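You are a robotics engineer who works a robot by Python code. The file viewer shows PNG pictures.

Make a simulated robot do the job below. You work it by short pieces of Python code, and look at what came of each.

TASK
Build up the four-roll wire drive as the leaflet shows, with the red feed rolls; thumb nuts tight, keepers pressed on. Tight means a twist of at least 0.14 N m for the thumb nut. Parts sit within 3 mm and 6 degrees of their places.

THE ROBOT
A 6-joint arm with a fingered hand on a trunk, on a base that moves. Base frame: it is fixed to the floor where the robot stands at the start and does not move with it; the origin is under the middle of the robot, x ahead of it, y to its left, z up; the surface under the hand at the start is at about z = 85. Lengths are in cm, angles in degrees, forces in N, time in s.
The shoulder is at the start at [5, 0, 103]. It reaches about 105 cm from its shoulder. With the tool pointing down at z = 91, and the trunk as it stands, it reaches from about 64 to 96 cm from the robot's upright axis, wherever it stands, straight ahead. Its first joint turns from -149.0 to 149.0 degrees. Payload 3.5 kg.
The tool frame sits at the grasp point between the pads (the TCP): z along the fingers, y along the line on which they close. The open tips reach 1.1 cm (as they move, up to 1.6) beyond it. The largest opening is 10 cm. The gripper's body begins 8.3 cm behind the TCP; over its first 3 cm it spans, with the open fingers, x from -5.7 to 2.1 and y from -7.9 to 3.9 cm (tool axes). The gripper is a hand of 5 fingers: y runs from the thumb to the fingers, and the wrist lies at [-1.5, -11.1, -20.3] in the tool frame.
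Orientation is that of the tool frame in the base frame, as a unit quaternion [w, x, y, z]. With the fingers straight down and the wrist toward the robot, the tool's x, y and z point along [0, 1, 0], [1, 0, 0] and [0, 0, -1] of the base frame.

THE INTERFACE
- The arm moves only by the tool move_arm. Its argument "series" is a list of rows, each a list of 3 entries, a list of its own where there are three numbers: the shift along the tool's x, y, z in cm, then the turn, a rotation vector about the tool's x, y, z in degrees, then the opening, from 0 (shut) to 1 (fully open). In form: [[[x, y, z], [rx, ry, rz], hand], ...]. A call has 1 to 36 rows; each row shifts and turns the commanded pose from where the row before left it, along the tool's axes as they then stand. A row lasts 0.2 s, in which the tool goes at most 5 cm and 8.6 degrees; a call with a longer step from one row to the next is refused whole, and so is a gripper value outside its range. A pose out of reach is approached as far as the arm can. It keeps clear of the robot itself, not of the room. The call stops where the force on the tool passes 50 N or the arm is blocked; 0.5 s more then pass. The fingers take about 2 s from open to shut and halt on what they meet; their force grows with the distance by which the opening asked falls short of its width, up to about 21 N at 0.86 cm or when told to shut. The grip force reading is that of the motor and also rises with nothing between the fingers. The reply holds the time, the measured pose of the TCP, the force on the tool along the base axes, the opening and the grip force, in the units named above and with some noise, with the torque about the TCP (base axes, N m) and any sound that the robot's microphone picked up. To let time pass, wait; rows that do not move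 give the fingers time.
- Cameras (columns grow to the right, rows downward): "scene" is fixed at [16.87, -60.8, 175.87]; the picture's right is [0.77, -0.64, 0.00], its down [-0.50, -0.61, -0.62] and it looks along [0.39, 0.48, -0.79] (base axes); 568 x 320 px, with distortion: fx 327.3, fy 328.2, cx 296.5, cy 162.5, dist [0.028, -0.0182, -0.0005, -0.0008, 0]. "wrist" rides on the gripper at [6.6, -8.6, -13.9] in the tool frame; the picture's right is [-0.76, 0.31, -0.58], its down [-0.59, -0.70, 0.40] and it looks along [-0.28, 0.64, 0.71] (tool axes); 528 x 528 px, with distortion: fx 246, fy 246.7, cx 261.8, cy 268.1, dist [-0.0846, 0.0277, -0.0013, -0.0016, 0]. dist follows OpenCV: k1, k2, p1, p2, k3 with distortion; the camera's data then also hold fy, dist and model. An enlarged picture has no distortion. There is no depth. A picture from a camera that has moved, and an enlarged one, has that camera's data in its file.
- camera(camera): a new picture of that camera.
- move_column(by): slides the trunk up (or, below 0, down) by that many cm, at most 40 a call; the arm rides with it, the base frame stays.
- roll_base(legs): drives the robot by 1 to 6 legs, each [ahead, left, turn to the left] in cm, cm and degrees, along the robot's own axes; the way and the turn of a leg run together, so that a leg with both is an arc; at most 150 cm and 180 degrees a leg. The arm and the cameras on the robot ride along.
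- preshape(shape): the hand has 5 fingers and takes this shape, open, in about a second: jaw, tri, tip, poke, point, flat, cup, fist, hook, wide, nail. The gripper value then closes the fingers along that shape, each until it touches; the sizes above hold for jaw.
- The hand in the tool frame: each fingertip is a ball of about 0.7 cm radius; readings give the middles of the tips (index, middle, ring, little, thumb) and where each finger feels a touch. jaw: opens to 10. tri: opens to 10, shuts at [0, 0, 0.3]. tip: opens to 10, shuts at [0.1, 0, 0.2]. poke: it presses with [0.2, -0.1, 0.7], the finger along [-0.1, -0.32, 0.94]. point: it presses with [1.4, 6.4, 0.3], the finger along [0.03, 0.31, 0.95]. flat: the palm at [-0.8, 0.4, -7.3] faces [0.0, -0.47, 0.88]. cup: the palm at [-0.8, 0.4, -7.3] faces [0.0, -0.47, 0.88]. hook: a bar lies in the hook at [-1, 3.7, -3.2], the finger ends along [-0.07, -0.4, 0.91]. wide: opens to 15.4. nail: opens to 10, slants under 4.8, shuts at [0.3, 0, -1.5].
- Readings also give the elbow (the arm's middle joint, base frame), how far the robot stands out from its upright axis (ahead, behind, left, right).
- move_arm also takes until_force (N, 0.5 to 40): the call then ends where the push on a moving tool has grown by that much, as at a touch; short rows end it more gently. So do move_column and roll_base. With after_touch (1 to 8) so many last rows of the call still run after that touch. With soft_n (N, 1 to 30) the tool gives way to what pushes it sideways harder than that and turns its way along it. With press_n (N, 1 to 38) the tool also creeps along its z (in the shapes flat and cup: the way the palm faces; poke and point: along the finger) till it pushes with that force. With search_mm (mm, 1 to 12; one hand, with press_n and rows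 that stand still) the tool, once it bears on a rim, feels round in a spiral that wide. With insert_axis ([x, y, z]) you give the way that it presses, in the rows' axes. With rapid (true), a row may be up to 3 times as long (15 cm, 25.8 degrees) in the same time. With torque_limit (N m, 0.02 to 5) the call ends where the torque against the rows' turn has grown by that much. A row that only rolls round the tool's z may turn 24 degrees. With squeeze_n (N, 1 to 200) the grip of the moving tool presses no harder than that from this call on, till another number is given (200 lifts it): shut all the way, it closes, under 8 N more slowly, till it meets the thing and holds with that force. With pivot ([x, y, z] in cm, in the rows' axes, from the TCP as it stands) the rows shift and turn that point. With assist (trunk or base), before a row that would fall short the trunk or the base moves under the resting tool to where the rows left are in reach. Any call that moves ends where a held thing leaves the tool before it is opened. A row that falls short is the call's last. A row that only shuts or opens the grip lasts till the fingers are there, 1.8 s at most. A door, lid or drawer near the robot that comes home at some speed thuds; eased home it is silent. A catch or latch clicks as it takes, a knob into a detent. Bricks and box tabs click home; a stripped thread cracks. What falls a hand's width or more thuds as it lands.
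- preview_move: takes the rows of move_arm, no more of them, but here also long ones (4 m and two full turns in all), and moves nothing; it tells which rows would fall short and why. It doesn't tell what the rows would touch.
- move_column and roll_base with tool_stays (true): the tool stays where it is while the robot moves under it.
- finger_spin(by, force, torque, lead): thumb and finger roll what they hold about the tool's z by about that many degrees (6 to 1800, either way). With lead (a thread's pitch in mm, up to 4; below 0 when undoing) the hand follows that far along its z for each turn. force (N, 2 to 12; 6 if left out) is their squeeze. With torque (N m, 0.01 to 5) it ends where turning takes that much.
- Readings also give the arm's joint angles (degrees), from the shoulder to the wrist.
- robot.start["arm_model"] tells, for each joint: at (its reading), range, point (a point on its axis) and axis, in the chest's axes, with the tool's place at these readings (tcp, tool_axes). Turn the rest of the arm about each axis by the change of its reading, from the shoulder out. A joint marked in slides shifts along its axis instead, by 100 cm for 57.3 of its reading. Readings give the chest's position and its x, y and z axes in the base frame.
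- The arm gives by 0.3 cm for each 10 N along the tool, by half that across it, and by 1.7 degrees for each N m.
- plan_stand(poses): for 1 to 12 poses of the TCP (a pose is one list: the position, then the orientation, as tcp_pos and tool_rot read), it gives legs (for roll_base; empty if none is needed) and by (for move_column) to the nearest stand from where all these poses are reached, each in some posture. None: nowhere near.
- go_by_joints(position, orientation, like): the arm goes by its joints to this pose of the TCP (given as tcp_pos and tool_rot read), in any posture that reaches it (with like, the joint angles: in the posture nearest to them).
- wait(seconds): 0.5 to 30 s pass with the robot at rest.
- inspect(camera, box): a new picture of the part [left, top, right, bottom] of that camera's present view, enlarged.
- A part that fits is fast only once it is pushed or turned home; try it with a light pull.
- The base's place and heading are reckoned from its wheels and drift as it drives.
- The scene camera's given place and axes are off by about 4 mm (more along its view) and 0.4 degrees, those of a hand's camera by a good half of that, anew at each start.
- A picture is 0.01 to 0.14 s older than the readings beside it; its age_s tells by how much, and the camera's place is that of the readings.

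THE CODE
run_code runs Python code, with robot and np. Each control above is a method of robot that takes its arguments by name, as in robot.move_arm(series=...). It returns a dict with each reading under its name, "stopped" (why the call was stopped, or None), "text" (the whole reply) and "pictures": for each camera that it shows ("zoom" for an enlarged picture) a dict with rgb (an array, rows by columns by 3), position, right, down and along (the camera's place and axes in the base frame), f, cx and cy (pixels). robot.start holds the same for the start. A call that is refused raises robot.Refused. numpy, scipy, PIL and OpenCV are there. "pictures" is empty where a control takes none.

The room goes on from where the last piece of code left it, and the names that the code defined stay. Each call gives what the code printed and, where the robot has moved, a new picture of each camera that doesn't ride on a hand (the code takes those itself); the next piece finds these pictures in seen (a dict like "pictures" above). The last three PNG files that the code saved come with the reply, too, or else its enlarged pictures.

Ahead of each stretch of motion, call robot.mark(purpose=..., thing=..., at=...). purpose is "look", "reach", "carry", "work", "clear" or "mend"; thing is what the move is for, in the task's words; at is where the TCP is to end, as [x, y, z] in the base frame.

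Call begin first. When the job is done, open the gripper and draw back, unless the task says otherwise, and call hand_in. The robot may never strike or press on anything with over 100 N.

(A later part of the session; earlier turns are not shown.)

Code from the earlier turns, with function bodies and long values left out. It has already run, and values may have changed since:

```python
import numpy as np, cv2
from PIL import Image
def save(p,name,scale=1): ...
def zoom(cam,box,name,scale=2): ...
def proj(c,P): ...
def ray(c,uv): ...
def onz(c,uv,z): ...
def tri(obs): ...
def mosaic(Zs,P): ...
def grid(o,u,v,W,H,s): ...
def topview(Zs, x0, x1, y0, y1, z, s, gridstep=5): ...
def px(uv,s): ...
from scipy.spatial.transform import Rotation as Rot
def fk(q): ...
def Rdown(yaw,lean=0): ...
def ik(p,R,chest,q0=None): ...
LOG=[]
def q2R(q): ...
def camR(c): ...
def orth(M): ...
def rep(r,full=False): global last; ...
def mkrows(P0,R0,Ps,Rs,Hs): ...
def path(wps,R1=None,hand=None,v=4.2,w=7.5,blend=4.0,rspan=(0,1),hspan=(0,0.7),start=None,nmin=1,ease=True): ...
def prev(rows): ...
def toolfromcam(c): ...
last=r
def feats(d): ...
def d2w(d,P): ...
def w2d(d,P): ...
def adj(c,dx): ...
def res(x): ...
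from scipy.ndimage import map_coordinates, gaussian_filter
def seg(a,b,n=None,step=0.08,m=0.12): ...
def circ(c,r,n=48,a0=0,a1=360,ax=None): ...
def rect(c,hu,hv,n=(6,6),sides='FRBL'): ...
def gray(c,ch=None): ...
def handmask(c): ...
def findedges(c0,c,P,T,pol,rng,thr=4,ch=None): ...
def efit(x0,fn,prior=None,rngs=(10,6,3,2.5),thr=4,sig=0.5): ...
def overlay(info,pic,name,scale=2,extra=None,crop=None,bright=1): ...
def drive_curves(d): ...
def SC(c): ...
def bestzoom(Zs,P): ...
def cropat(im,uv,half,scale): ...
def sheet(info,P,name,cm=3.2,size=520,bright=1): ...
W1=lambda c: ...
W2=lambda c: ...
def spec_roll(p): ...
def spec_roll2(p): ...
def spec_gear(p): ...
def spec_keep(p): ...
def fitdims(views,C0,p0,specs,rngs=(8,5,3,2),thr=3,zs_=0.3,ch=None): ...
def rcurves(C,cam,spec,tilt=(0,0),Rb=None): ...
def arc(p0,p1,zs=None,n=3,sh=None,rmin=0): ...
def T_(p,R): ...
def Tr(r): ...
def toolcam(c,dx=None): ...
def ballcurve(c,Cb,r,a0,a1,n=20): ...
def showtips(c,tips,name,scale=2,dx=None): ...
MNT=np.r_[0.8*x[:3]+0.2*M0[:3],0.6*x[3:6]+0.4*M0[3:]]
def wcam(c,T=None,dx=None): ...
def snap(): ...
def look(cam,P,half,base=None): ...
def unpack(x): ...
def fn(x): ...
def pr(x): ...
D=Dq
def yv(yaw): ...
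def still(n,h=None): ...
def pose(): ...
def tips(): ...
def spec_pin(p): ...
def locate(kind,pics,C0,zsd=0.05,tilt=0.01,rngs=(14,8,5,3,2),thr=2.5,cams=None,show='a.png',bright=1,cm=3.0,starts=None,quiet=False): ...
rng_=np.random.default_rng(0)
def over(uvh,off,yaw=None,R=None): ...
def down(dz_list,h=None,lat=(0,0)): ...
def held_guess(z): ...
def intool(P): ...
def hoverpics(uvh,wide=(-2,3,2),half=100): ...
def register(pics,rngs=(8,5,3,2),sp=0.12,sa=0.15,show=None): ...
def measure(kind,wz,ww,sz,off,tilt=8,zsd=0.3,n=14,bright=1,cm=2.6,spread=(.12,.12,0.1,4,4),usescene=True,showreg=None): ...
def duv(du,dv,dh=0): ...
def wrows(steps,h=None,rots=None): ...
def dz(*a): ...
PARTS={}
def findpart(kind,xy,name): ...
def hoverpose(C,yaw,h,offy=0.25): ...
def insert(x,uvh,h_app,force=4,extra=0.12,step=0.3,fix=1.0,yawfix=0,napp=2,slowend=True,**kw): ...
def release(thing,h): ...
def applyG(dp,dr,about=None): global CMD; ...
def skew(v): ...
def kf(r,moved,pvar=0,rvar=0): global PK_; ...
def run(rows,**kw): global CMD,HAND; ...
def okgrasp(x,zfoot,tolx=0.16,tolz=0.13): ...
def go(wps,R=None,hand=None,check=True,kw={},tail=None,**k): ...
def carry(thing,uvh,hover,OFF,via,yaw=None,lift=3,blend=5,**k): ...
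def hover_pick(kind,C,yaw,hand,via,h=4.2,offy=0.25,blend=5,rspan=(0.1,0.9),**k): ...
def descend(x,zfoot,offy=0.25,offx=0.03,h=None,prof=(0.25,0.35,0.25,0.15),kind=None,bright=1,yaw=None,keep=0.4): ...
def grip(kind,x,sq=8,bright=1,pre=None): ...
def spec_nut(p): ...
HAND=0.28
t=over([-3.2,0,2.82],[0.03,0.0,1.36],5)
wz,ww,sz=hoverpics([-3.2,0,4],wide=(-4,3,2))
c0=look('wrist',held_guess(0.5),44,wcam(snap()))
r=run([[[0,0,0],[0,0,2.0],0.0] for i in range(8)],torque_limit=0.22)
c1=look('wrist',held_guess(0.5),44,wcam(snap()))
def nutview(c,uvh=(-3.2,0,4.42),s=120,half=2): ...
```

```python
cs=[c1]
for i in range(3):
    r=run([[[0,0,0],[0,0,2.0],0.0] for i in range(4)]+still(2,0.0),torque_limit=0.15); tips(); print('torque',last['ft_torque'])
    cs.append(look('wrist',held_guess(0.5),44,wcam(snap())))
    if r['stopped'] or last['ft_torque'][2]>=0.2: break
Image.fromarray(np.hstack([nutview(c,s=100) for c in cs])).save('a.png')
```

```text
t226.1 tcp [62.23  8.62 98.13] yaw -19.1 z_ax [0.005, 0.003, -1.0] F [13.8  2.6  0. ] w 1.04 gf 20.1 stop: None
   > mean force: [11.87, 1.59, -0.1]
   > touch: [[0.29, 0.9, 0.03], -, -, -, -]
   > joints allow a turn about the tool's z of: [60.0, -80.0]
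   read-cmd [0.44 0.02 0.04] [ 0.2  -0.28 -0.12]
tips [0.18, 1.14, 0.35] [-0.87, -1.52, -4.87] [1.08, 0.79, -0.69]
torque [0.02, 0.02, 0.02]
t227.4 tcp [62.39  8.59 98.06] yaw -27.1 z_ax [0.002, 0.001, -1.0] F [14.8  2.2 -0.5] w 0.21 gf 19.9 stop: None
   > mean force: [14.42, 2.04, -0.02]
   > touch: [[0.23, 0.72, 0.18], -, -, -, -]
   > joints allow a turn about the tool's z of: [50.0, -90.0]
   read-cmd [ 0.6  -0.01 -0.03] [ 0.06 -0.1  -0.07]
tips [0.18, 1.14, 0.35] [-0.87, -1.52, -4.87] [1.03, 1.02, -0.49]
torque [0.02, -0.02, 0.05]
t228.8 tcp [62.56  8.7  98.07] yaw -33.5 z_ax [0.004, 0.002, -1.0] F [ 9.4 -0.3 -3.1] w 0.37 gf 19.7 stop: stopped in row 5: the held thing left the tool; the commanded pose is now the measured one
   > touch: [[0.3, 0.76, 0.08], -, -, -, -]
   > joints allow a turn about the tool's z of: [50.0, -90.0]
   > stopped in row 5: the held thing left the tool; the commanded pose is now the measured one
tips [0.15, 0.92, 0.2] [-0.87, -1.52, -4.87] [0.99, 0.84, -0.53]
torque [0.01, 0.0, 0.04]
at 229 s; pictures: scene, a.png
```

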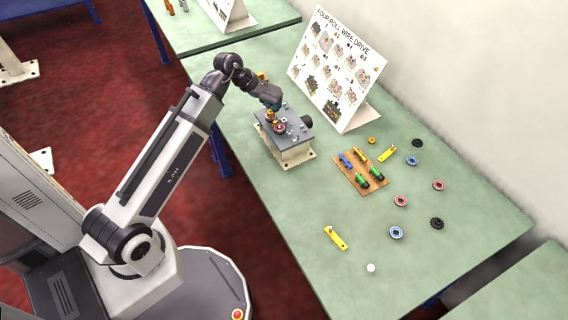

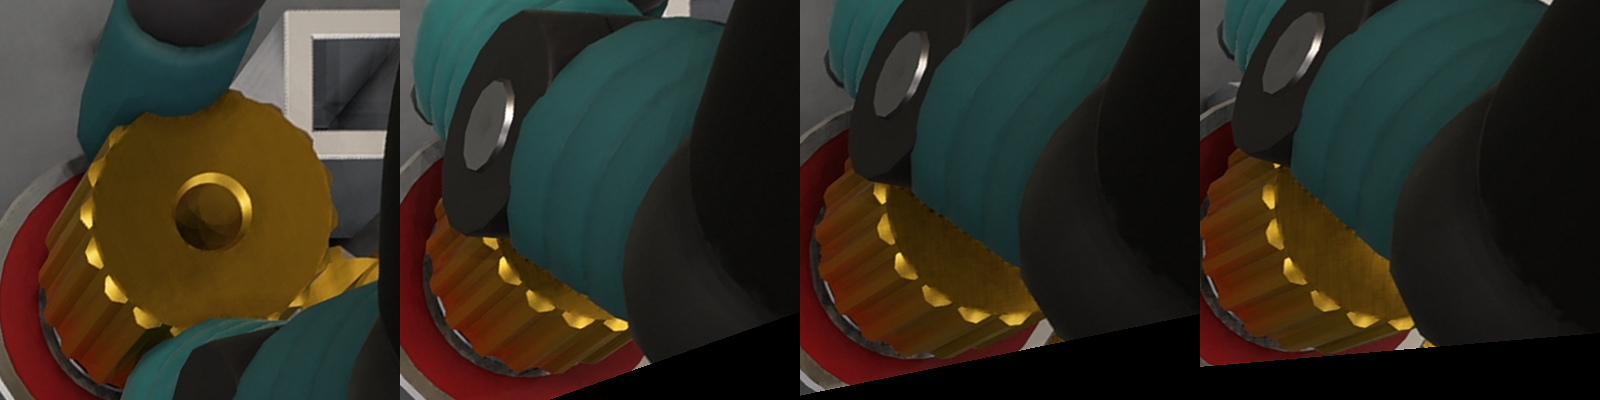

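```python
robot.mark(purpose='clear',thing='first thumb nut',at=(pose()[0]+[0,0,4]).tolist())
run([[[0,0,-0.3],[0,0,0],0.42]]+still(3,0.42),squeeze_n=8); tips()
im=findpart('nut',(88.6,-15.9),'n2'); Image.fromarray(im).save('c.png')
robot.mark(purpose='reach',thing='second thumb nut',at=hoverpose(PARTS['n2'],-10,1.35).tolist())
p0=pose()[0]
xn,cn=hover_pick('nut',PARTS['n2'],-10,0.42,[p0+[0,0,4.5],[76,-11,102],[87,-16,96]],h=3.8,offy=0.1,blend=5,rspan=(0.15,0.7))
sz=look('scene',d2w(D,[0,1,2]),47); save(sz,'b.png',2.5)
```

```text
t230.1 tcp [62.24  8.66 98.62] yaw -33.5 z_ax [0.003, -0.001, -1.0] F [-0.1  0.2  0.2] w 4.3 gf 0.0 stop: None
   > mean force: [4.37, 0.79, 0.74]
   > joints allow a turn about the tool's z of: [50.0, -90.0]
   read-cmd [-0.32 -0.04  0.25] [-0.16  0.05 -0.  ]
tips [0.0, 2.79, 0.42] [-0.83, -1.21, -3.22] [-0.12, -3.17, 0.34]
nut [ 88.13 -16.24  85.02] tilt [-0.  0.] n 74 74 of 74 med 0.11 sd [0.01 0.01 0.   0.01 0.01]
t233.8 tcp [ 87.76 -16.59  88.83] yaw -10.1 z_ax [0.002, 0.004, -1.0] F [ 0.4 -0.2  0.1] w 4.15 gf 0.1 stop: None
   > joints allow a turn about the tool's z of: [70.0, -50.0]
   read-cmd [-0.27 -0.35  0.01] [ 0.24 -0.1  -0.07]
tips [0.0, 2.79, 0.42] [-0.83, -1.21, -3.22] [-0.1, -2.86, 0.34]
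nut [ 88.1  -16.35  84.98] tilt [ 0. -0.] n 66 66 of 74 med 0.25 sd [0.02 0.01 0.03 0.01 0.01]
in tool [0.28 0.29 3.85]
at 234 s; pictures: scene, c.png, a.png, b.png
```

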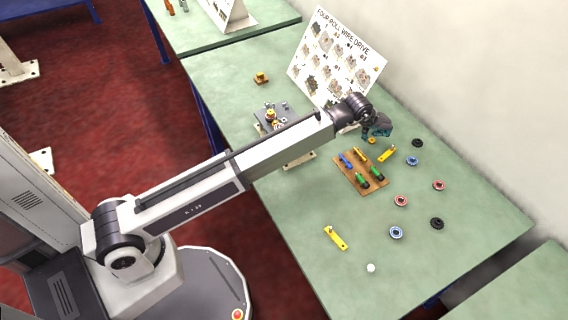

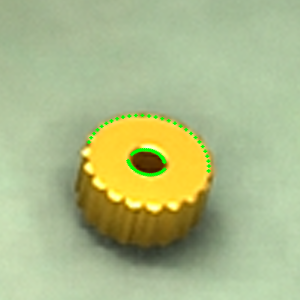

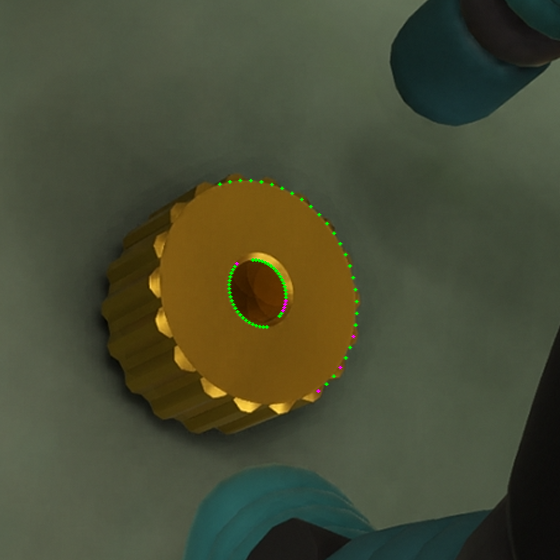

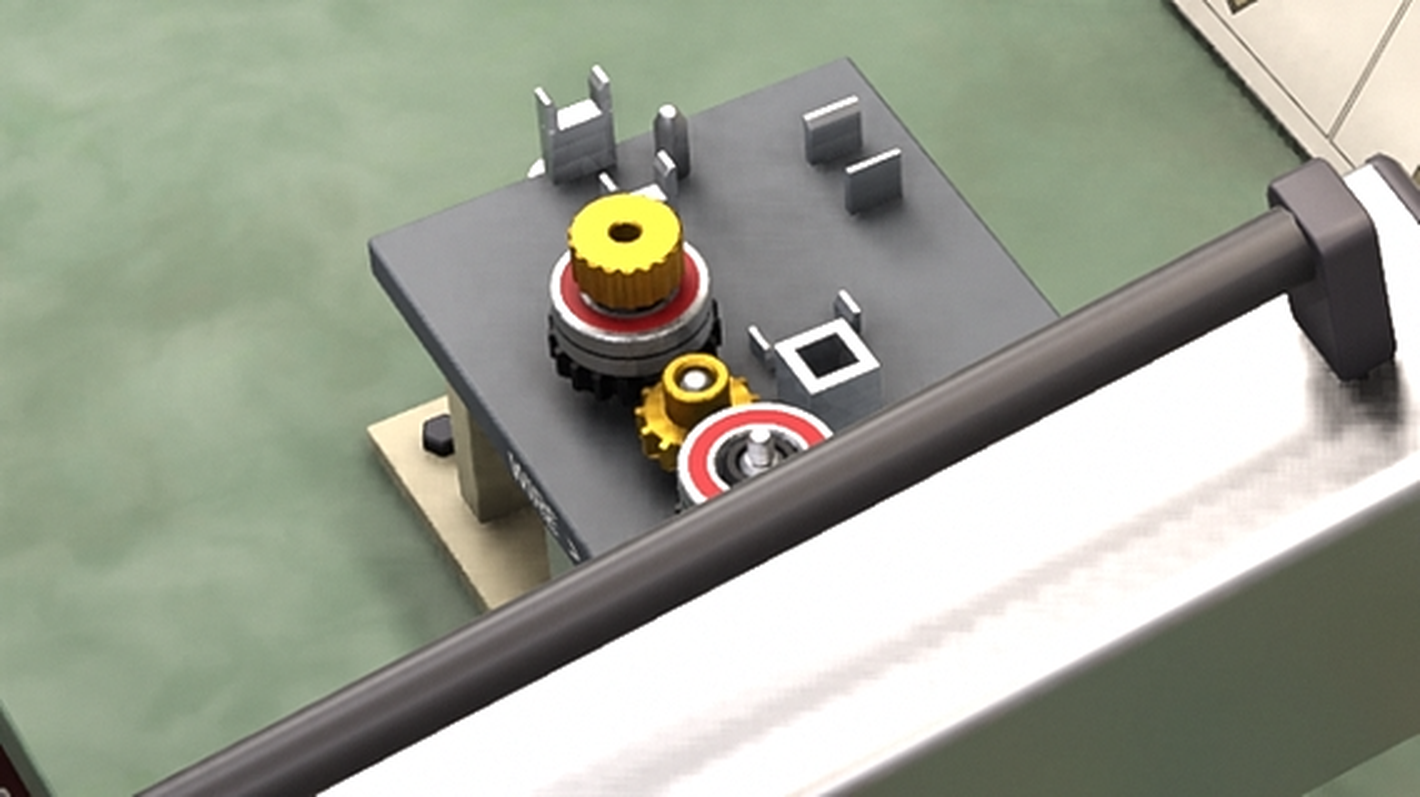

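```python
x=descend(xn,1.27,offy=0.1,kind='nut'); pt=intool(x)
pre=[np.clip(pt[0]-0.03,-0.3,0.3) if abs(pt[0]-0.03)>0.15 else 0,0,pt[2]-1.3 if abs(pt[2]-1.3)>0.15 else 0]
OFF=grip('nut',x,pre=pre if any(pre) else None)
r=carry('second thumb nut',[3.2,0,3.2],4.5,OFF,[[86,-15.5,97],[72,-7,103]],lift=5,blend=5)
if not r['stopped']:
    wz,ww,sz=hoverpics([3.2,0,4.8],wide=(-1,3,2),half=110); x=measure('nut',wz,ww,sz,OFF)
```

```text
t234.8 tcp [ 87.75 -16.55  86.37] yaw -10.1 z_ax [0.002, 0.004, -1.0] F [-0.8  0.8 -0.3] w 4.15 gf 0.0 stop: None
   > joints allow a turn about the tool's z of: [70.0, -50.0]
   read-cmd [-0.29 -0.26  0.13] [ 0.24 -0.1   0.12]
nut [ 87.89 -16.36  85.02] tilt [ 0. -0.] n 65 65 of 74 med 0.20 sd [0.02 0.02 0.03 0.01 0.01]
part in tool [0.21 0.1  1.35]
t237.1 tcp [ 87.91 -16.26  86.35] yaw -10.1 z_ax [0.002, 0.004, -1.0] F [ 0.4 -0.6 -0.6] w 2.2 gf 8.1 stop: None
   > touch: [[0.02, 1.11, 0.25], -, -, -, [-0.07, -1.39, 0.33]]
   > joints allow a turn about the tool's z of: [70.0, -50.0]
   read-cmd [-0.08 -0.07  0.08] [ 0.23 -0.08  0.19]
tips [0.11, 1.45, 0.32] [-0.78, -1.43, -3.79] [0.01, -1.92, 0.31]
nut [ 87.78 -16.21  85.  ] tilt [ 1.07 -0.16] n 54 54 of 74 med 0.16 sd [0.04 0.04 0.06 0.34 0.5 ]
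in tool [ 0.02 -0.14  1.35]
t240.7 tcp [60.7   2.36 99.99] yaw -9.8 z_ax [-0.003, -0.003, -1.0] F [-0.3  0.4  0.2] w 1.79 gf 8.4 stop: None
   > touch: [[0.12, 1.0, 0.26], -, -, -, [-0.07, -1.4, 0.32]]
   > joints allow a turn about the tool's z of: [70.0, -60.0]
   read-cmd [-0.12  0.21  0.12] [-0.15  0.18  0.18]
tips [0.11, 1.45, 0.32] [-0.82, -1.64, -4.88] [0.01, -1.92, 0.31]
reg [ 0.13  0.08  0.05  0.12 -0.09  0.08] 294 293 med 0.15
nut [60.5   2.31 98.64] tilt [0.41 0.74] n 127 125 of 148 med 0.22 sd [0.01 0.01 0.   0.33 0.31]
drive frame [ 3.12 -0.2   4.63]  in tool [-0.08 -0.19  1.35]
at 241 s; pictures: scene, b.png, a.png
```

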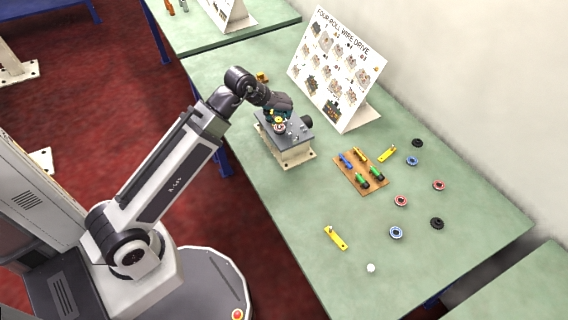

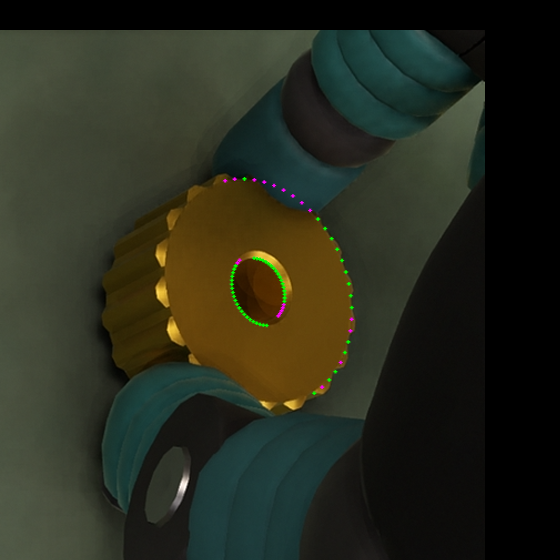

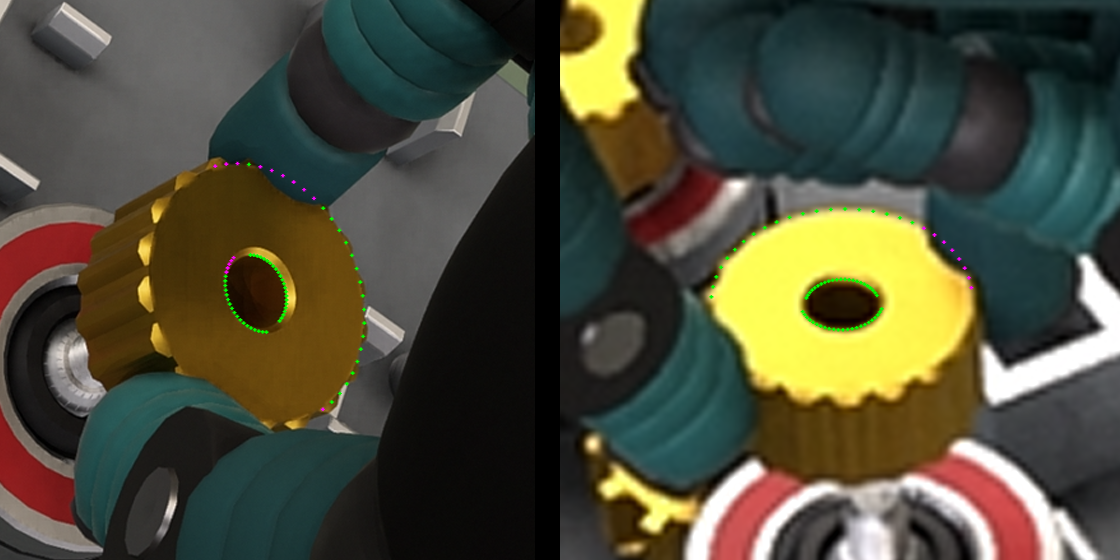

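```python
OFF=intool(x)
insert(x,[3.2,-0.02,3.0],3.9,force=2.5,napp=3,step=0.12,fix=0.5,extra=0,slowend=False)
wz,ww,sz=hoverpics([3.2,0,4],wide=(-1,3,2),half=110); x=measure('nut',wz,ww,sz,OFF)
```

```text
t243.3 tcp [60.83  2.12 98.68] yaw -9.7 z_ax [0.005, -0.009, -1.0] F [ 0.8  0.7 -0.8] w 1.84 gf 7.7 stop: stopped in row 10: the force on the tool changed by as much as was asked; the commanded pose now lies on the row's line, as far along as the tool got
   > touch: [[0.09, 1.06, 0.26], -, -, -, [-0.04, -1.34, 0.29]]
   > joints allow a turn about the tool's z of: [70.0, -60.0]
   > stopped in row 10: the force on the tool changed by as much as was asked; the commanded pose now lies on the row's line, as far along as the tool got
   read-cmd [-0.12  0.03  0.3 ] [-0.27  0.05  0.33]
tips [0.11, 1.45, 0.32] [-0.82, -1.64, -4.88] [0.14, -1.92, 0.3]
foot now about h=3.32 (seat 3.00)
reg [-0.02  0.02  0.06  0.01 -0.03  0.2 ] 268 264 med 0.18
nut [60.65  2.21 97.25] tilt [-0.02  0.72] n 125 124 of 148 med 0.19 sd [0.01 0.01 0.   0.28 0.29]
drive frame [ 3.2  -0.03  3.23]  in tool [ 0.07 -0.2   1.43]
at 243 s; pictures: scene, a.png
```

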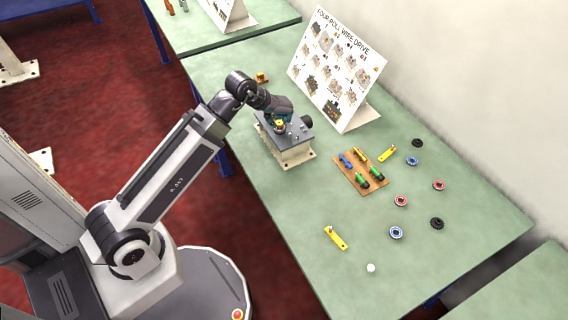

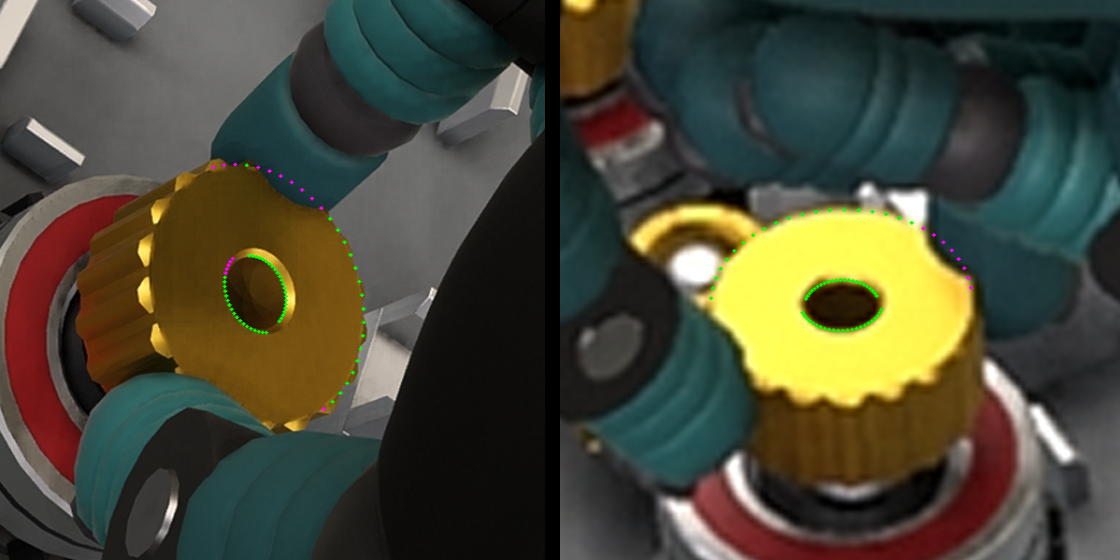

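```python
robot.mark(purpose='work',thing='second thumb nut',at=(np.array(last['tcp_pos'])-[0,0,0.4]).tolist())
r=rep(robot.finger_spin(by=1400,lead=1.1,torque=0.05),True); tips()
wz,ww,sz=hoverpics([3.2,0,4],wide=(-1,3,2),half=110); x=measure('nut',wz,ww,sz,[0.05,-0.2,1.35])
```

```text
t: 298.7
tcp_pos: [60.8, 2.05, 98.39]
tool_rot: [0.005, 0.764, 0.645, -0.001]
force: [0.3, 0.1, 0.7]
ft_torque: [-0.02, 0.01, 0.0]
gripper_width: 2.57
gripper_force: 0.0
shape: tip
fingertips: [[-0.04, 1.91, 0.46], [-0.79, -1.36, -3.78], [-2.31, -1.81, -4.51], [-3.19, -1.67, -5.47], [0.0, -2.34, 0.26]]
joint angles: [-3.3, 117.5, 0.0, 1.4, -8.2, -81.1, 11.4]
elbow: [40.71, 1.91, 113.97]
trunk travel left (down, up): [-44.8, 26.2]
robot x, y, heading: [-0.08, -0.04, 0.0]
stands out: [64.9, 31.0, 31.0, 31.0]
chest position: [-0.15, 0.04, 95.12]
chest axes: [[1.0, 0.0001, 0.0008], [-0.0001, 1.0, -0.0007], [-0.0008, 0.0007, 1.0]]
fingers rolled: 1093.0
strokes: 28
stopped: the twist at the wrist rose to the torque asked for
tips [-0.04, 1.91, 0.46] [-0.79, -1.36, -3.78] [0.0, -2.34, 0.26]
reg [-0.08  0.02  0.06  0.04 -0.01  0.21] 234 234 med 0.17
nut [60.65  2.21 96.85] tilt [0.09 0.41] n 120 120 of 148 med 0.31 sd [0.01 0.01 0.01 0.37 0.3 ]
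drive frame [ 3.19 -0.03  2.84]  in tool [ 0.15 -0.18  1.54]
at 299 s; pictures: scene, a.png
```

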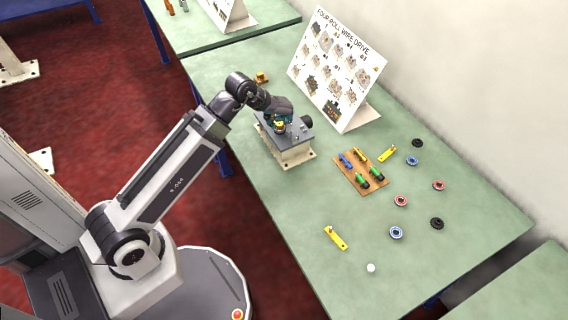

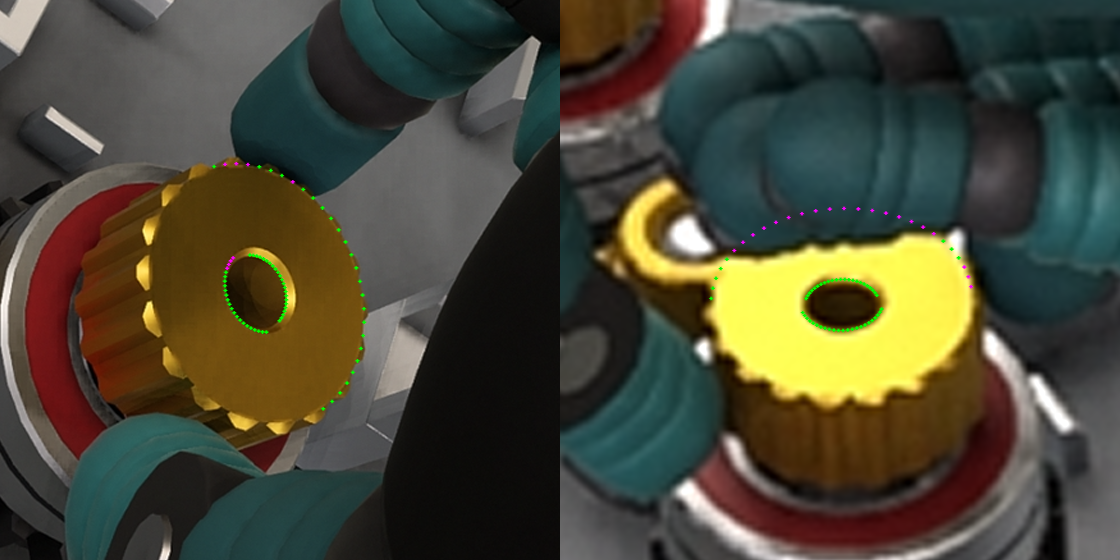

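```python
kf(r,np.zeros(3),pvar=np.array([0.01,0.01,4])); HAND=0.27
robot.mark(purpose='reach',thing='second thumb nut',at=over([3.2,0,2.83],[0,0.1,1.2],15).tolist())
t=over([3.2,0,2.83],[0,0.1,1.2],15)
go([pose()[0]+[0,0,1.5],t+[0,0,2.9]],Rdown(15),hand=0.45,hspan=(0,0.3),rspan=(0.1,1),nmin=5)
rep(robot.preshape(shape='tri')); HAND=1.0
run(still(1,0.38)); tips()
go([t+[0,0,-0.05]],Rdown(15),v=0.9,tail=[0.2,0.1]); tips()
wz,ww,sz=hoverpics([3.2,0,4],wide=(-1,3,2),half=110); x=measure('nut',wz,ww,sz,[0.0,0.1,1.2],usescene=False,zsd=0.08,tilt=0.3)
print('true nut in tool',intool(d2w(D,[3.2,0,2.83])))
```

```text
read-cmd [-0.12 -0.04 -0.29] [-0.23  0.04  0.29]
t300.3 tcp [ 60.52   2.2  101.06] yaw 15.3 z_ax [0.006, -0.005, -1.0] F [-0.7 -0.2 -0.1] w 4.9 gf 0.1 stop: None
   > joints allow a turn about the tool's z of: [100.0, -40.0]
   read-cmd [-0.07  0.02  0.12] [-0.28 -0.36  0.28]
t301.2 tcp [ 60.52   2.2  101.04] yaw 15.1 z_ax [0.004, -0.001, -1.0] F [ 0.3  1.3 -0.1] w 9.78 gf 0.0 stop: None
t303.3 tcp [ 60.52   2.2  101.04] yaw 15.1 z_ax [0.004, -0.001, -1.0] F [-0.3 -0.2 -0.5] w 3.87 gf 0.0 stop: None
   > mean force: [0.14, -0.02, 0.06]
   > joints allow a turn about the tool's z of: [100.0, -40.0]
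   read-cmd [-0.04  0.02  0.04] [-0.02 -0.22  0.09]
tips [0.86, 2.56, 0.38] [-0.85, 2.47, 0.42] [0.0, -2.66, 0.3]
t305.2 tcp [60.43  2.18 98.08] yaw 15.1 z_ax [-0.0, 0.003, -1.0] F [-0.3  0.9 -0.5] w 3.82 gf 0.0 stop: None
   > joints allow a turn about the tool's z of: [100.0, -40.0]
   read-cmd [-0.16  0.    0.09] [0.16 0.02 0.11]
tips [0.86, 2.56, 0.38] [-0.97, 2.64, 0.44] [0.0, -2.66, 0.3]
reg [-0.12 -0.06  0.07 -0.05  0.08  0.04] 194 193 med 0.18
nut [60.69  2.19 96.82] tilt [-0.01 -0.06] n 68 68 of 74 med 0.22 sd [0.02 0.01 0.03 0.22 0.21]
drive frame [3.21 0.01 2.8 ]  in tool [-0.06  0.25  1.26]
true nut in tool [-0.05  0.25  1.24]
at 305 s; pictures: scene, a.png
```

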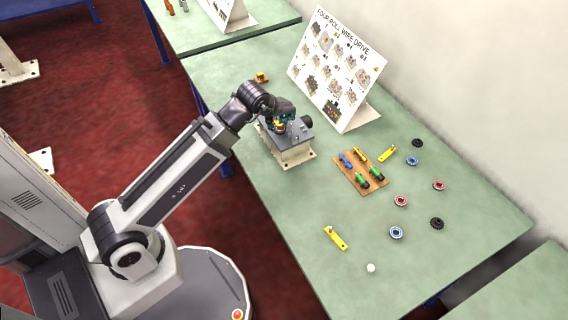

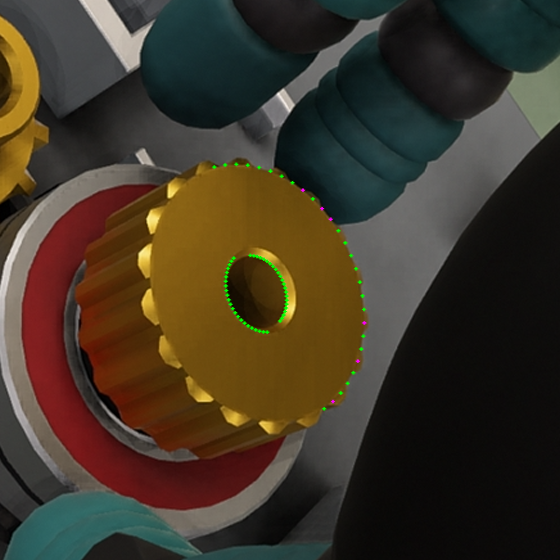

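```python
def twist(deg,piv,lim=0.3,step=2.0):
    n=int(round(deg/step)); Rz=Rot.from_euler('z',step,degrees=True).as_matrix(); piv=np.array(piv,float); d=(piv-Rz@piv).round(4).tolist()
    r=run([[d,[0,0,step],0.0] for i in range(n)],torque_limit=lim); tips(); print('   torque',last['ft_torque']); return r
def tipsok():
    t=np.array(last['fingertips']); tc=last.get('touch'); return t[4,2]>0.0 and t[4,1]<-1.1 and abs(last['force'][0])+abs(last['force'][1])<9
robot.mark(purpose='work',thing='second thumb nut',at=list(last['tcp_pos']))
run([[[-0.03,0.1,0.05],[0,0,0],HAND]]+still(1,0.0)+still(1,0.0),squeeze_n=15); tips(); print(last['ft_torque'])
piv=[-0.02,0.15,0]
cs=[look('wrist',held_guess(0.5),44,wcam(snap()))]
for deg in (10,6,6):
    if not tipsok(): break
    r=twist(deg,piv,lim=0.25); cs.append(look('wrist',held_guess(0.5),44,wcam(snap())))
    if r['stopped'] or last['ft_torque'][2]>=0.2: break
Image.fromarray(np.hstack([nutview(c,(3.2,0,4.43),s=100) for c in cs])).save('a.png')
```

```text
t307.3 tcp [60.69  2.36 97.96] yaw 15.1 z_ax [0.001, 0.002, -1.0] F [2.1 1.9 0.6] w 1.77 gf 15.1 stop: None
   > mean force: [1.59, 1.54, 0.34]
   > touch: [[0.61, 1.14, 0.44], [-0.6, 1.53, 0.96], -, -, [-0.19, -1.42, 0.5]]
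   > joints allow a turn about the tool's z of: [100.0, -40.0]
   read-cmd [ 0.04  0.19 -0.01] [ 0.08 -0.07  0.1 ]
tips [0.91, 1.44, 0.36] [-0.95, 1.62, 0.44] [-0.01, -1.7, 0.21]
[0.0, 0.0, -0.02]
t308.9 tcp [60.74  2.31 97.86] yaw 5.1 z_ax [0.004, 0.002, -1.0] F [1.9 4.4 2. ] w 1.75 gf 15.0 stop: None
   > touch: [[0.59, 0.94, 0.28], [-0.62, 1.44, 0.8], -, -, [-0.33, -1.31, 0.43]]
   > joints allow a turn about the tool's z of: [90.0, -50.0]
   read-cmd [ 0.09  0.11 -0.11] [ 0.08 -0.24  0.1 ]
tips [0.91, 1.44, 0.36] [-0.81, 1.62, 0.36] [-0.05, -1.74, 0.21]
   torque [-0.02, -0.07, 0.08]
t310.0 tcp [60.76  2.33 97.86] yaw -1.0 z_ax [0.003, -0.0, -1.0] F [1.5 1.4 3.7] w 1.76 gf 15.2 stop: None
   > touch: [[0.64, 0.94, 0.31], [-0.63, 1.41, 0.63], -, -, [-0.22, -1.32, 0.41]]
   > joints allow a turn about the tool's z of: [80.0, -50.0]
   read-cmd [ 0.1   0.12 -0.11] [-0.02 -0.16  0.02]
tips [0.89, 1.34, 0.25] [-0.81, 1.62, 0.36] [-0.05, -1.74, 0.21]
   torque [0.0, -0.04, 0.15]
t311.0 tcp [60.75  2.34 97.87] yaw -6.7 z_ax [0.004, 0.001, -1.0] F [1.4 1.1 2.1] w 1.75 gf 14.4 stop: None
   > touch: [[0.6, 0.97, 0.31], [-0.59, 1.5, 0.83], -, -, [-0.13, -1.31, 0.43]]
   > joints allow a turn about the tool's z of: [80.0, -60.0]
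   read-cmd [ 0.09  0.11 -0.1 ] [ 0.05 -0.25  0.26]
tips [0.89, 1.34, 0.25] [-0.94, 1.71, 0.4] [-0.11, -1.62, 0.19]
   torque [-0.03, 0.0, 0.16]
at 311 s; pictures: scene, a.png
```

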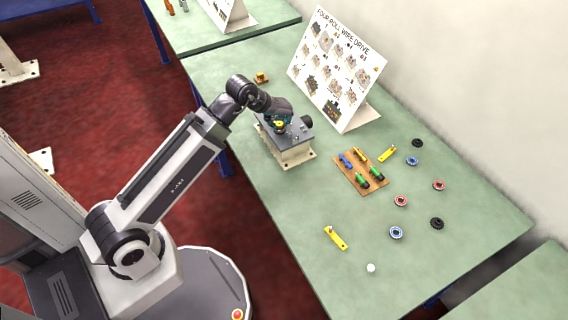

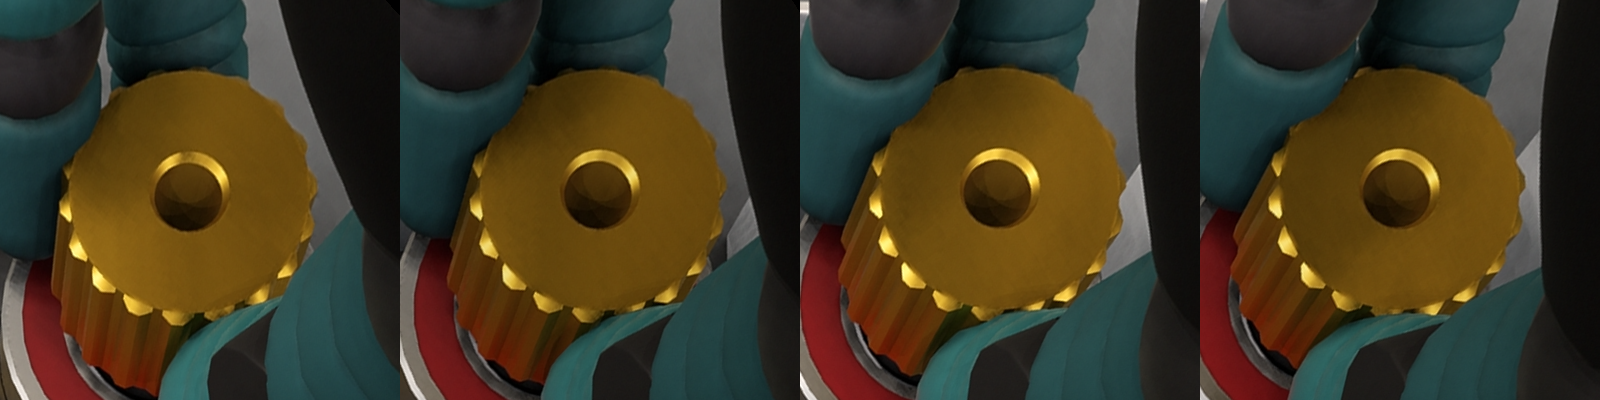

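```python
run([[[0,-0.05,-0.08],[0,0,0],0.0]]+still(1,0.0),squeeze_n=200); tips(); print(last['ft_torque'])
cs=[look('wrist',held_guess(0.5),44,wcam(snap()))]
for deg in (6,4,4):
    if not tipsok(): break
    r=twist(deg,[-0.02,0.05,0],lim=0.2); cs.append(look('wrist',held_guess(0.5),44,wcam(snap())))
    if r['stopped'] or last['ft_torque'][2]>=0.22: break
Image.fromarray(np.hstack([nutview(c,(3.2,0,4.43),s=100) for c in cs])).save('a.png')
```

```text
t311.6 tcp [60.75  2.26 97.89] yaw -6.7 z_ax [0.004, 0.001, -1.0] F [ 2.6 -0.2  0.5] w 1.36 gf 21.0 stop: None
   > touch: [[0.55, 1.03, 0.32], [-0.32, 1.55, 0.78], -, -, [0.03, -1.31, 0.44]]
   > joints allow a turn about the tool's z of: [80.0, -60.0]
   read-cmd [ 0.14  0.02 -0.16] [ 0.05 -0.25  0.26]
tips [0.86, 1.26, 0.38] [-0.69, 1.73, 0.34] [0.0, -1.55, 0.23]
[-0.06, -0.01, 0.1]
t312.7 tcp [60.63  2.21 97.83] yaw -12.5 z_ax [0.007, 0.001, -1.0] F [ 2.8 -1.1  0.2] w 1.28 gf 21.2 stop: None
   > touch: [[0.74, 1.12, 0.22], [-0.57, 1.6, 1.04], -, -, [0.12, -1.1, 0.34]]
   > joints allow a turn about the tool's z of: [70.0, -70.0]
   read-cmd [ 0.02 -0.03 -0.22] [ 0.02 -0.41  0.49]
tips [0.97, 1.36, 0.32] [-1.01, 1.61, 0.41] [0.1, -1.53, 0.17]
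   torque [-0.11, -0.13, 0.17]
t313.7 tcp [60.61  2.33 97.8 ] yaw -16.7 z_ax [0.007, 0.008, -1.0] F [3.8 3.2 0.2] w 1.57 gf 21.5 stop: None
   > touch: [[0.56, 0.85, 0.31], [-0.81, 1.43, 0.95], -, -, [0.6, -0.76, 0.09]]
   > joints allow a turn about the tool's z of: [70.0, -70.0]
   read-cmd [-0.    0.09 -0.25] [ 0.42 -0.39  0.32]
tips [0.92, 1.17, 0.33] [-1.15, 1.61, 0.25] [0.83, -1.29, 0.15]
   torque [-0.09, -0.09, 0.13]
t314.5 tcp [60.69  2.55 97.88] yaw -20.6 z_ax [-0.001, 0.002, -1.0] F [ 4.7  5.8 -0.4] w 1.57 gf 20.5 stop: None
   > touch: [[0.49, 0.91, 0.29], [-0.66, 1.5, 0.84], -, -, [0.28, -0.93, 0.21]]
   > joints allow a turn about the tool's z of: [60.0, -70.0]
   read-cmd [ 0.07  0.3  -0.17] [0.08 0.06 0.37]
tips [0.92, 1.17, 0.33] [-0.86, 1.7, 0.43] [0.48, -1.41, 0.24]
   torque [-0.07, -0.11, 0.02]
at 314 s; pictures: scene, a.png
```

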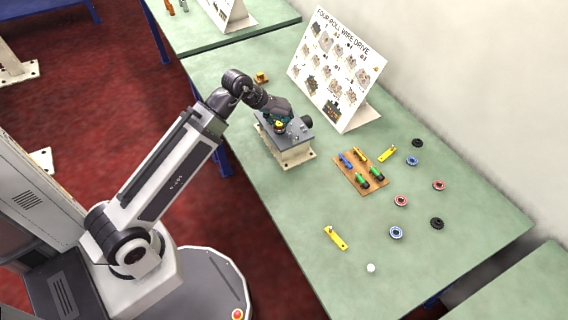

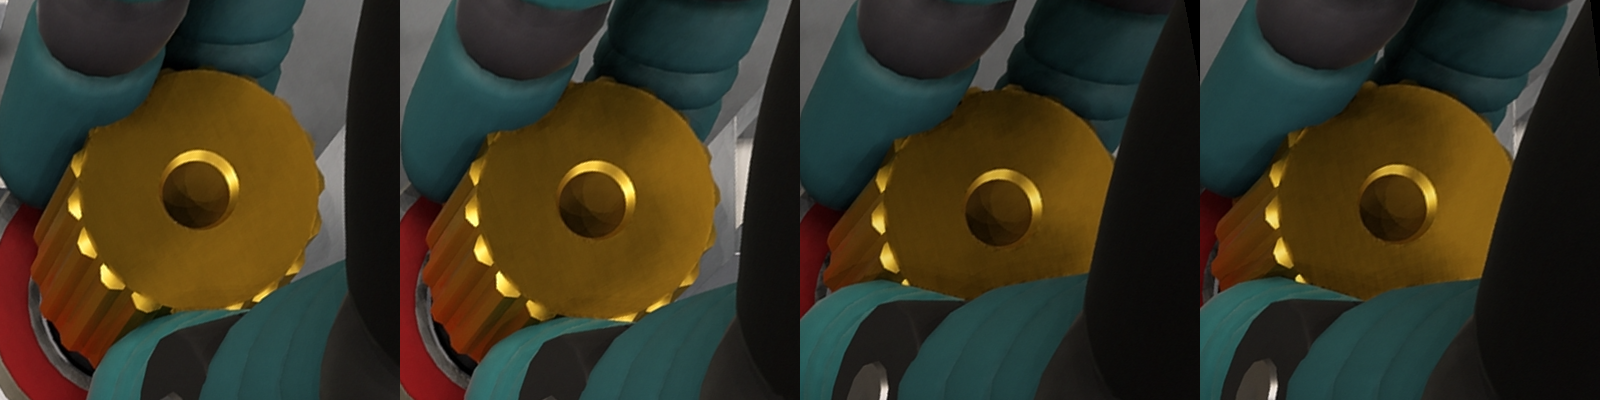

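```python
run(still(1,0.38)); tips()
t=over([3.2,0,2.83],[0,0.12,1.33],10)
go([t],Rdown(10),nmin=4,w=8.4)
wz,ww,sz=hoverpics([3.2,0,4],wide=(-1,3,2),half=110); dx=register([wz,ww])
def camtool(dx,P): 
    "point P (world) in the tool frame, by the registered wrist camera"
    c=wcam(wz,dx=dx); tc=toolcam(wz,MNT); q=camR(c).T@(np.array(P)-c['position']); return tc['position']+camR(tc)@q
pt=camtool(dx,d2w(D,[3.2,0,2.83])); print('nut in tool',pt)
def nutangle(c,uvh,C=None):
    cc=wcam(c); x,_=locate('nut',[c],d2w(D,[uvh[0],uvh[1],2.83]),zsd=0.02,show=None,quiet=True,starts=rng_.normal(size=(4,5))*[.08,.08,0,0,0])
    a=np.radians(np.arange(0,360,0.5)); P=x[:3]+np.stack([1.235*np.cos(a),1.235*np.sin(a),0*a+1.56],1); uv=proj(cc,P)
    g=map_coordinates(gray(c,[1,0,0]),[uv[:,1],uv[:,0]],order=1); az=np.arctan2(*(cc['position']-x[:3])[1::-1])
    wgt=np.clip(np.cos((a-az+0.25)*1.6),0,None)*(np.cos(a-az+0.25)>0.5); g=g-gaussian_filter(g,16,mode='wrap')
    return -np.degrees(np.angle((g*wgt*np.exp(-18j*a)).sum()))/18
print([round(nutangle(c,(3.2,0)),1) for c in cs+[wz]])
```

```text
t316.5 tcp [60.68  2.33 97.89] yaw -20.6 z_ax [0.001, -0.002, -1.0] F [0.8 0.8 0.1] w 3.88 gf 0.1 stop: None
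   > mean force: [1.25, 1.67, 0.2]
   > joints allow a turn about the tool's z of: [60.0, -70.0]
   read-cmd [ 0.06  0.08 -0.16] [-0.11 -0.07  0.37]
tips [0.97, 2.58, 0.34] [-0.88, 2.6, 0.4] [-0.04, -2.7, 0.32]
t318.0 tcp [60.64  2.28 98.05] yaw 10.1 z_ax [0.004, -0.001, -1.0] F [ 0.2 -0.5  0. ] w 3.88 gf 0.0 stop: None
   > joints allow a turn about the tool's z of: [90.0, -40.0]
   read-cmd [ 0.08  0.1  -0.12] [-0.06 -0.25  0.14]
reg [-0.02  0.12 -0.01 -0.03  0.02  0.08] 240 240 med 0.19
nut in tool [-0.02  0.13  1.15]
[np.float64(4.6), np.float64(3.7), np.float64(4.1), np.float64(3.7), np.float64(3.0)]
at 318 s; pictures: scene, 431_zoom.png, 432_zoom.png, 434_zoom.png
```

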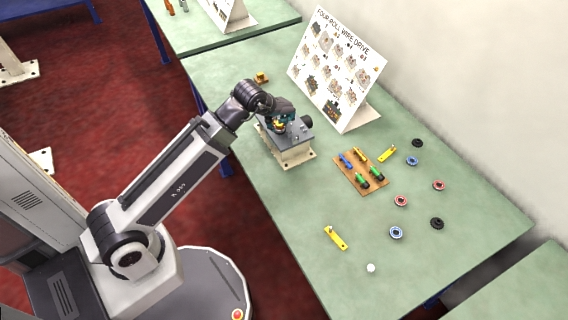

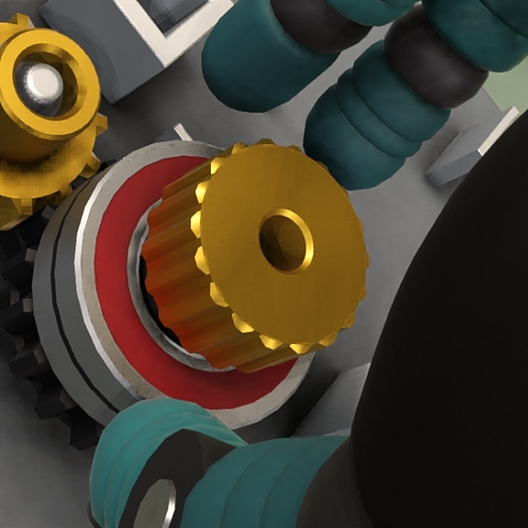

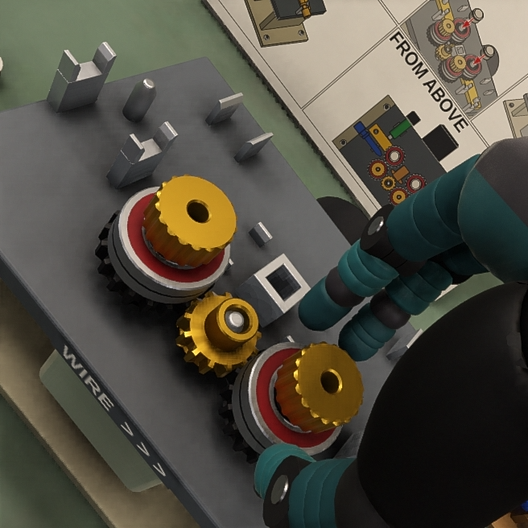

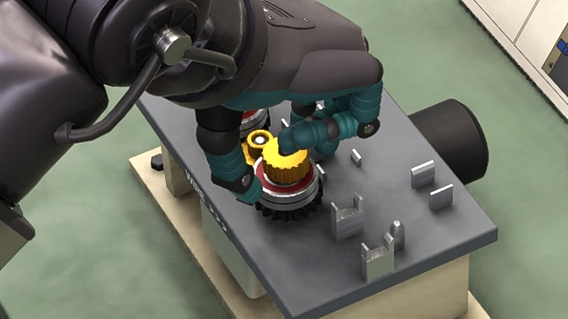

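```python
run([[[0,0,-0.2],[0,0,0],HAND]]+still(1,0.0)+still(1,0.0),squeeze_n=17); tips(); print(last['ft_torque'])
ca=look('wrist',held_guess(0.5),44,wcam(snap()))
if tipsok():
    r=twist(20,[-0.02,0.1,0],lim=0.2,step=4)
    cb=look('wrist',held_guess(0.5),44,wcam(snap()))
    print([round(nutangle(c,(3.2,0)),1) for c in (ca,cb)])
    Image.fromarray(np.hstack([nutview(c,(3.2,0,4.43),s=100) for c in (ca,cb)])).save('a.png')
```

```text
t320.3 tcp [60.49  2.16 98.24] yaw 10.0 z_ax [0.004, -0.001, -1.0] F [ 0.7  0.3 -0.3] w 1.85 gf 17.5 stop: None
   > mean force: [0.45, 0.84, -0.05]
   > touch: [[0.71, 1.26, 0.33], [-0.61, 1.28, 0.37], -, -, [-0.01, -1.01, 0.18]]
   > joints allow a turn about the tool's z of: [90.0, -40.0]
   read-cmd [-0.07 -0.02 -0.13] [-0.06 -0.25 -0.02]
tips [0.89, 1.64, 0.25] [-0.77, 1.71, 0.4] [0.09, -1.57, 0.21]
[0.03, -0.01, -0.02]
t321.8 tcp [60.52  2.38 98.14] yaw -9.7 z_ax [0.003, -0.0, -1.0] F [-1.6  2.6 -0.3] w 1.72 gf 16.7 stop: None
   > touch: [[0.68, 1.03, 0.3], [-0.67, 1.13, 0.36], -, -, [-0.31, -1.06, 0.21]]
   > joints allow a turn about the tool's z of: [70.0, -60.0]
   read-cmd [-0.05  0.17 -0.23] [-0.01 -0.16  0.34]
tips [0.83, 1.44, 0.32] [-0.87, 1.59, 0.41] [-0.37, -1.5, 0.24]
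   torque [0.0, -0.01, 0.13]
[np.float64(2.6), np.float64(3.0)]
at 322 s; pictures: scene, a.png
```

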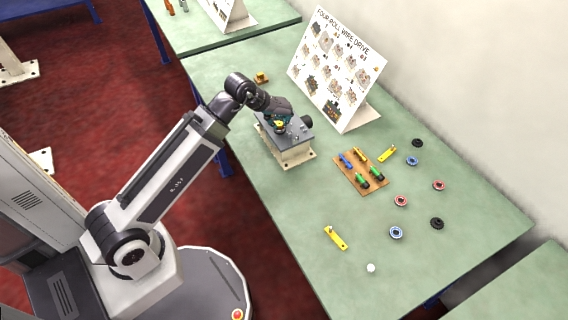

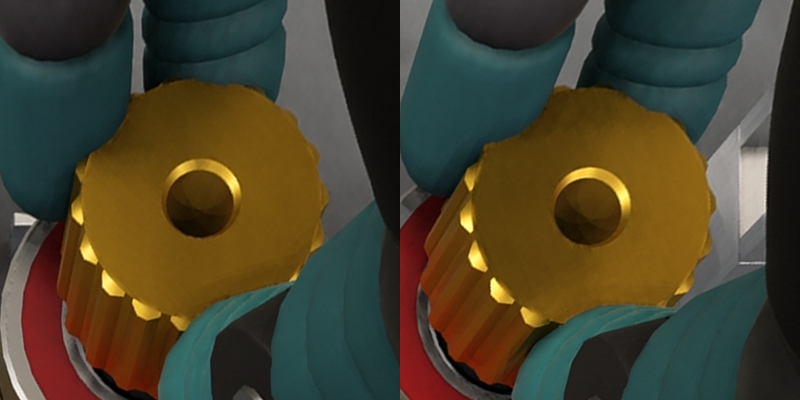

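```python
for i in range(5):
    r=robot.wait(seconds=0.5); last=r; print(r['t'],r['ft_torque'],r['mean force'],r['gripper_force'],r['fingertips'][0],r['fingertips'][1],r['fingertips'][4])
print(r['text'])
```

```text
322.3 [-0.01, -0.04, 0.14] [-0.57, 2.34, -0.39] 16.8 [1.01, 1.41, 0.27] [-0.87, 1.59, 0.41] [-0.37, -1.5, 0.24]
322.8 [0.0, -0.05, 0.16] [-0.59, 1.57, 0.33] 16.9 [0.98, 1.38, 0.48] [-0.87, 1.59, 0.41] [-0.1, -1.52, 0.15]
323.3 [0.01, 0.0, 0.15] [-0.99, 2.05, -0.09] 16.9 [0.98, 1.38, 0.48] [-0.87, 1.59, 0.41] [-0.1, -1.52, 0.15]
323.8 [0.0, 0.0, 0.15] [-0.55, 2.24, 0.17] 16.9 [0.98, 1.38, 0.48] [-0.87, 1.59, 0.41] [0.02, -1.41, 0.2]
324.3 [-0.02, 0.01, 0.19] [-0.32, 2.42, -0.31] 17.1 [0.98, 1.38, 0.48] [-0.87, 1.59, 0.41] [0.02, -1.41, 0.2]
t: 324.3
tcp_pos: [60.5, 2.34, 98.16]
tool_rot: [0.002, 0.763, 0.646, 0.0]
force: [-0.6, 1.9, -0.2]
mean force: [-0.32, 2.42, -0.31]
ft_torque: [-0.02, 0.01, 0.19]
gripper_width: 1.63
gripper_force: 17.1
shape: tri
fingertips: [[0.98, 1.38, 0.48], [-0.87, 1.59, 0.41], [-2.2, -1.93, -5.5], [-3.23, -1.7, -6.32], [0.02, -1.41, 0.2]]
touch: [[0.68, 1.05, 0.33], [-0.74, 1.27, 0.27], -, -, [0.06, -1.05, 0.21]]
joint angles: [-3.2, 117.6, 0.0, 1.2, -7.7, -81.2, 11.4]
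elbow: [40.53, 1.79, 113.75]
trunk travel left (down, up): [-44.8, 26.2]
robot x, y, heading: [-0.08, -0.04, 0.0]
stands out: [65.6, 31.0, 31.0, 31.0]
chest position: [-0.02, 0.17, 95.23]
chest axes: [[1.0, 0.0, 0.0009], [0.0, 1.0, -0.0009], [-0.0009, 0.0009, 1.0]]
at 324 s; pictures: scene
```

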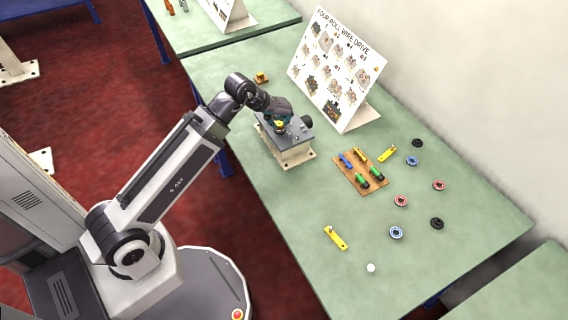

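```python
Rz=Rot.from_euler('z',3,degrees=True).as_matrix(); piv=np.array([-0.02,0.05,0]); d=(piv-Rz@piv+[-0.03,0,0]).round(4).tolist()
r=run([[d,[0,0,3],0.0] for i in range(3)],squeeze_n=200,torque_limit=0.12); tips(); print(last['ft_torque'])
if tipsok():
    for i in range(2):
        r=robot.wait(seconds=0.5); last=r; print(r['t'],r['ft_torque'],r['mean force'],r['gripper_force'],r['fingertips'][0],r['fingertips'][1],r['fingertips'][4])
cc=look('wrist',held_guess(0.5),44,wcam(snap())); print(nutangle(cc,(3.2,0)))
release('second thumb nut',0.38); print(last['ft_torque']); save(cc,'a.png')
```

```text
t325.2 tcp [60.55  2.39 98.15] yaw -18.4 z_ax [0.003, 0.002, -1.0] F [ 1.4  3.4 -0.3] w 1.67 gf 21.1 stop: None
   > touch: [[0.58, 1.22, 0.31], [-0.75, 1.18, 0.26], -, -, [0.14, -0.99, 0.25]]
   > joints allow a turn about the tool's z of: [70.0, -70.0]
   read-cmd [-0.01  0.26 -0.22] [ 0.13 -0.19  0.61]
tips [0.94, 1.43, 0.28] [-0.9, 1.6, 0.31] [-0.08, -1.49, 0.35]
[0.03, 0.02, 0.25]
325.7 [0.05, 0.04, 0.22] [0.92, 2.93, -0.11] 21.1 [0.82, 1.52, 0.31] [-0.9, 1.6, 0.31] [-0.08, -1.49, 0.35]
326.2 [0.01, 0.03, 0.25] [1.18, 3.25, 0.42] 20.9 [0.82, 1.52, 0.31] [-0.9, 1.6, 0.31] [-0.08, -1.49, 0.35]
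-3.2247997116910168
t327.9 tcp [60.55  2.21 98.24] yaw -18.8 z_ax [0.006, 0.002, -1.0] F [-0.3 -0.3  0.1] w 3.96 gf 0.1 stop: None
   > mean force: [0.08, 1.16, -0.38]
   > joints allow a turn about the tool's z of: [70.0, -70.0]
   read-cmd [-0.01  0.08 -0.13] [ 0.11 -0.35  0.2 ]
[0.03, 0.01, 0.01]
at 328 s; pictures: scene, a.png
```

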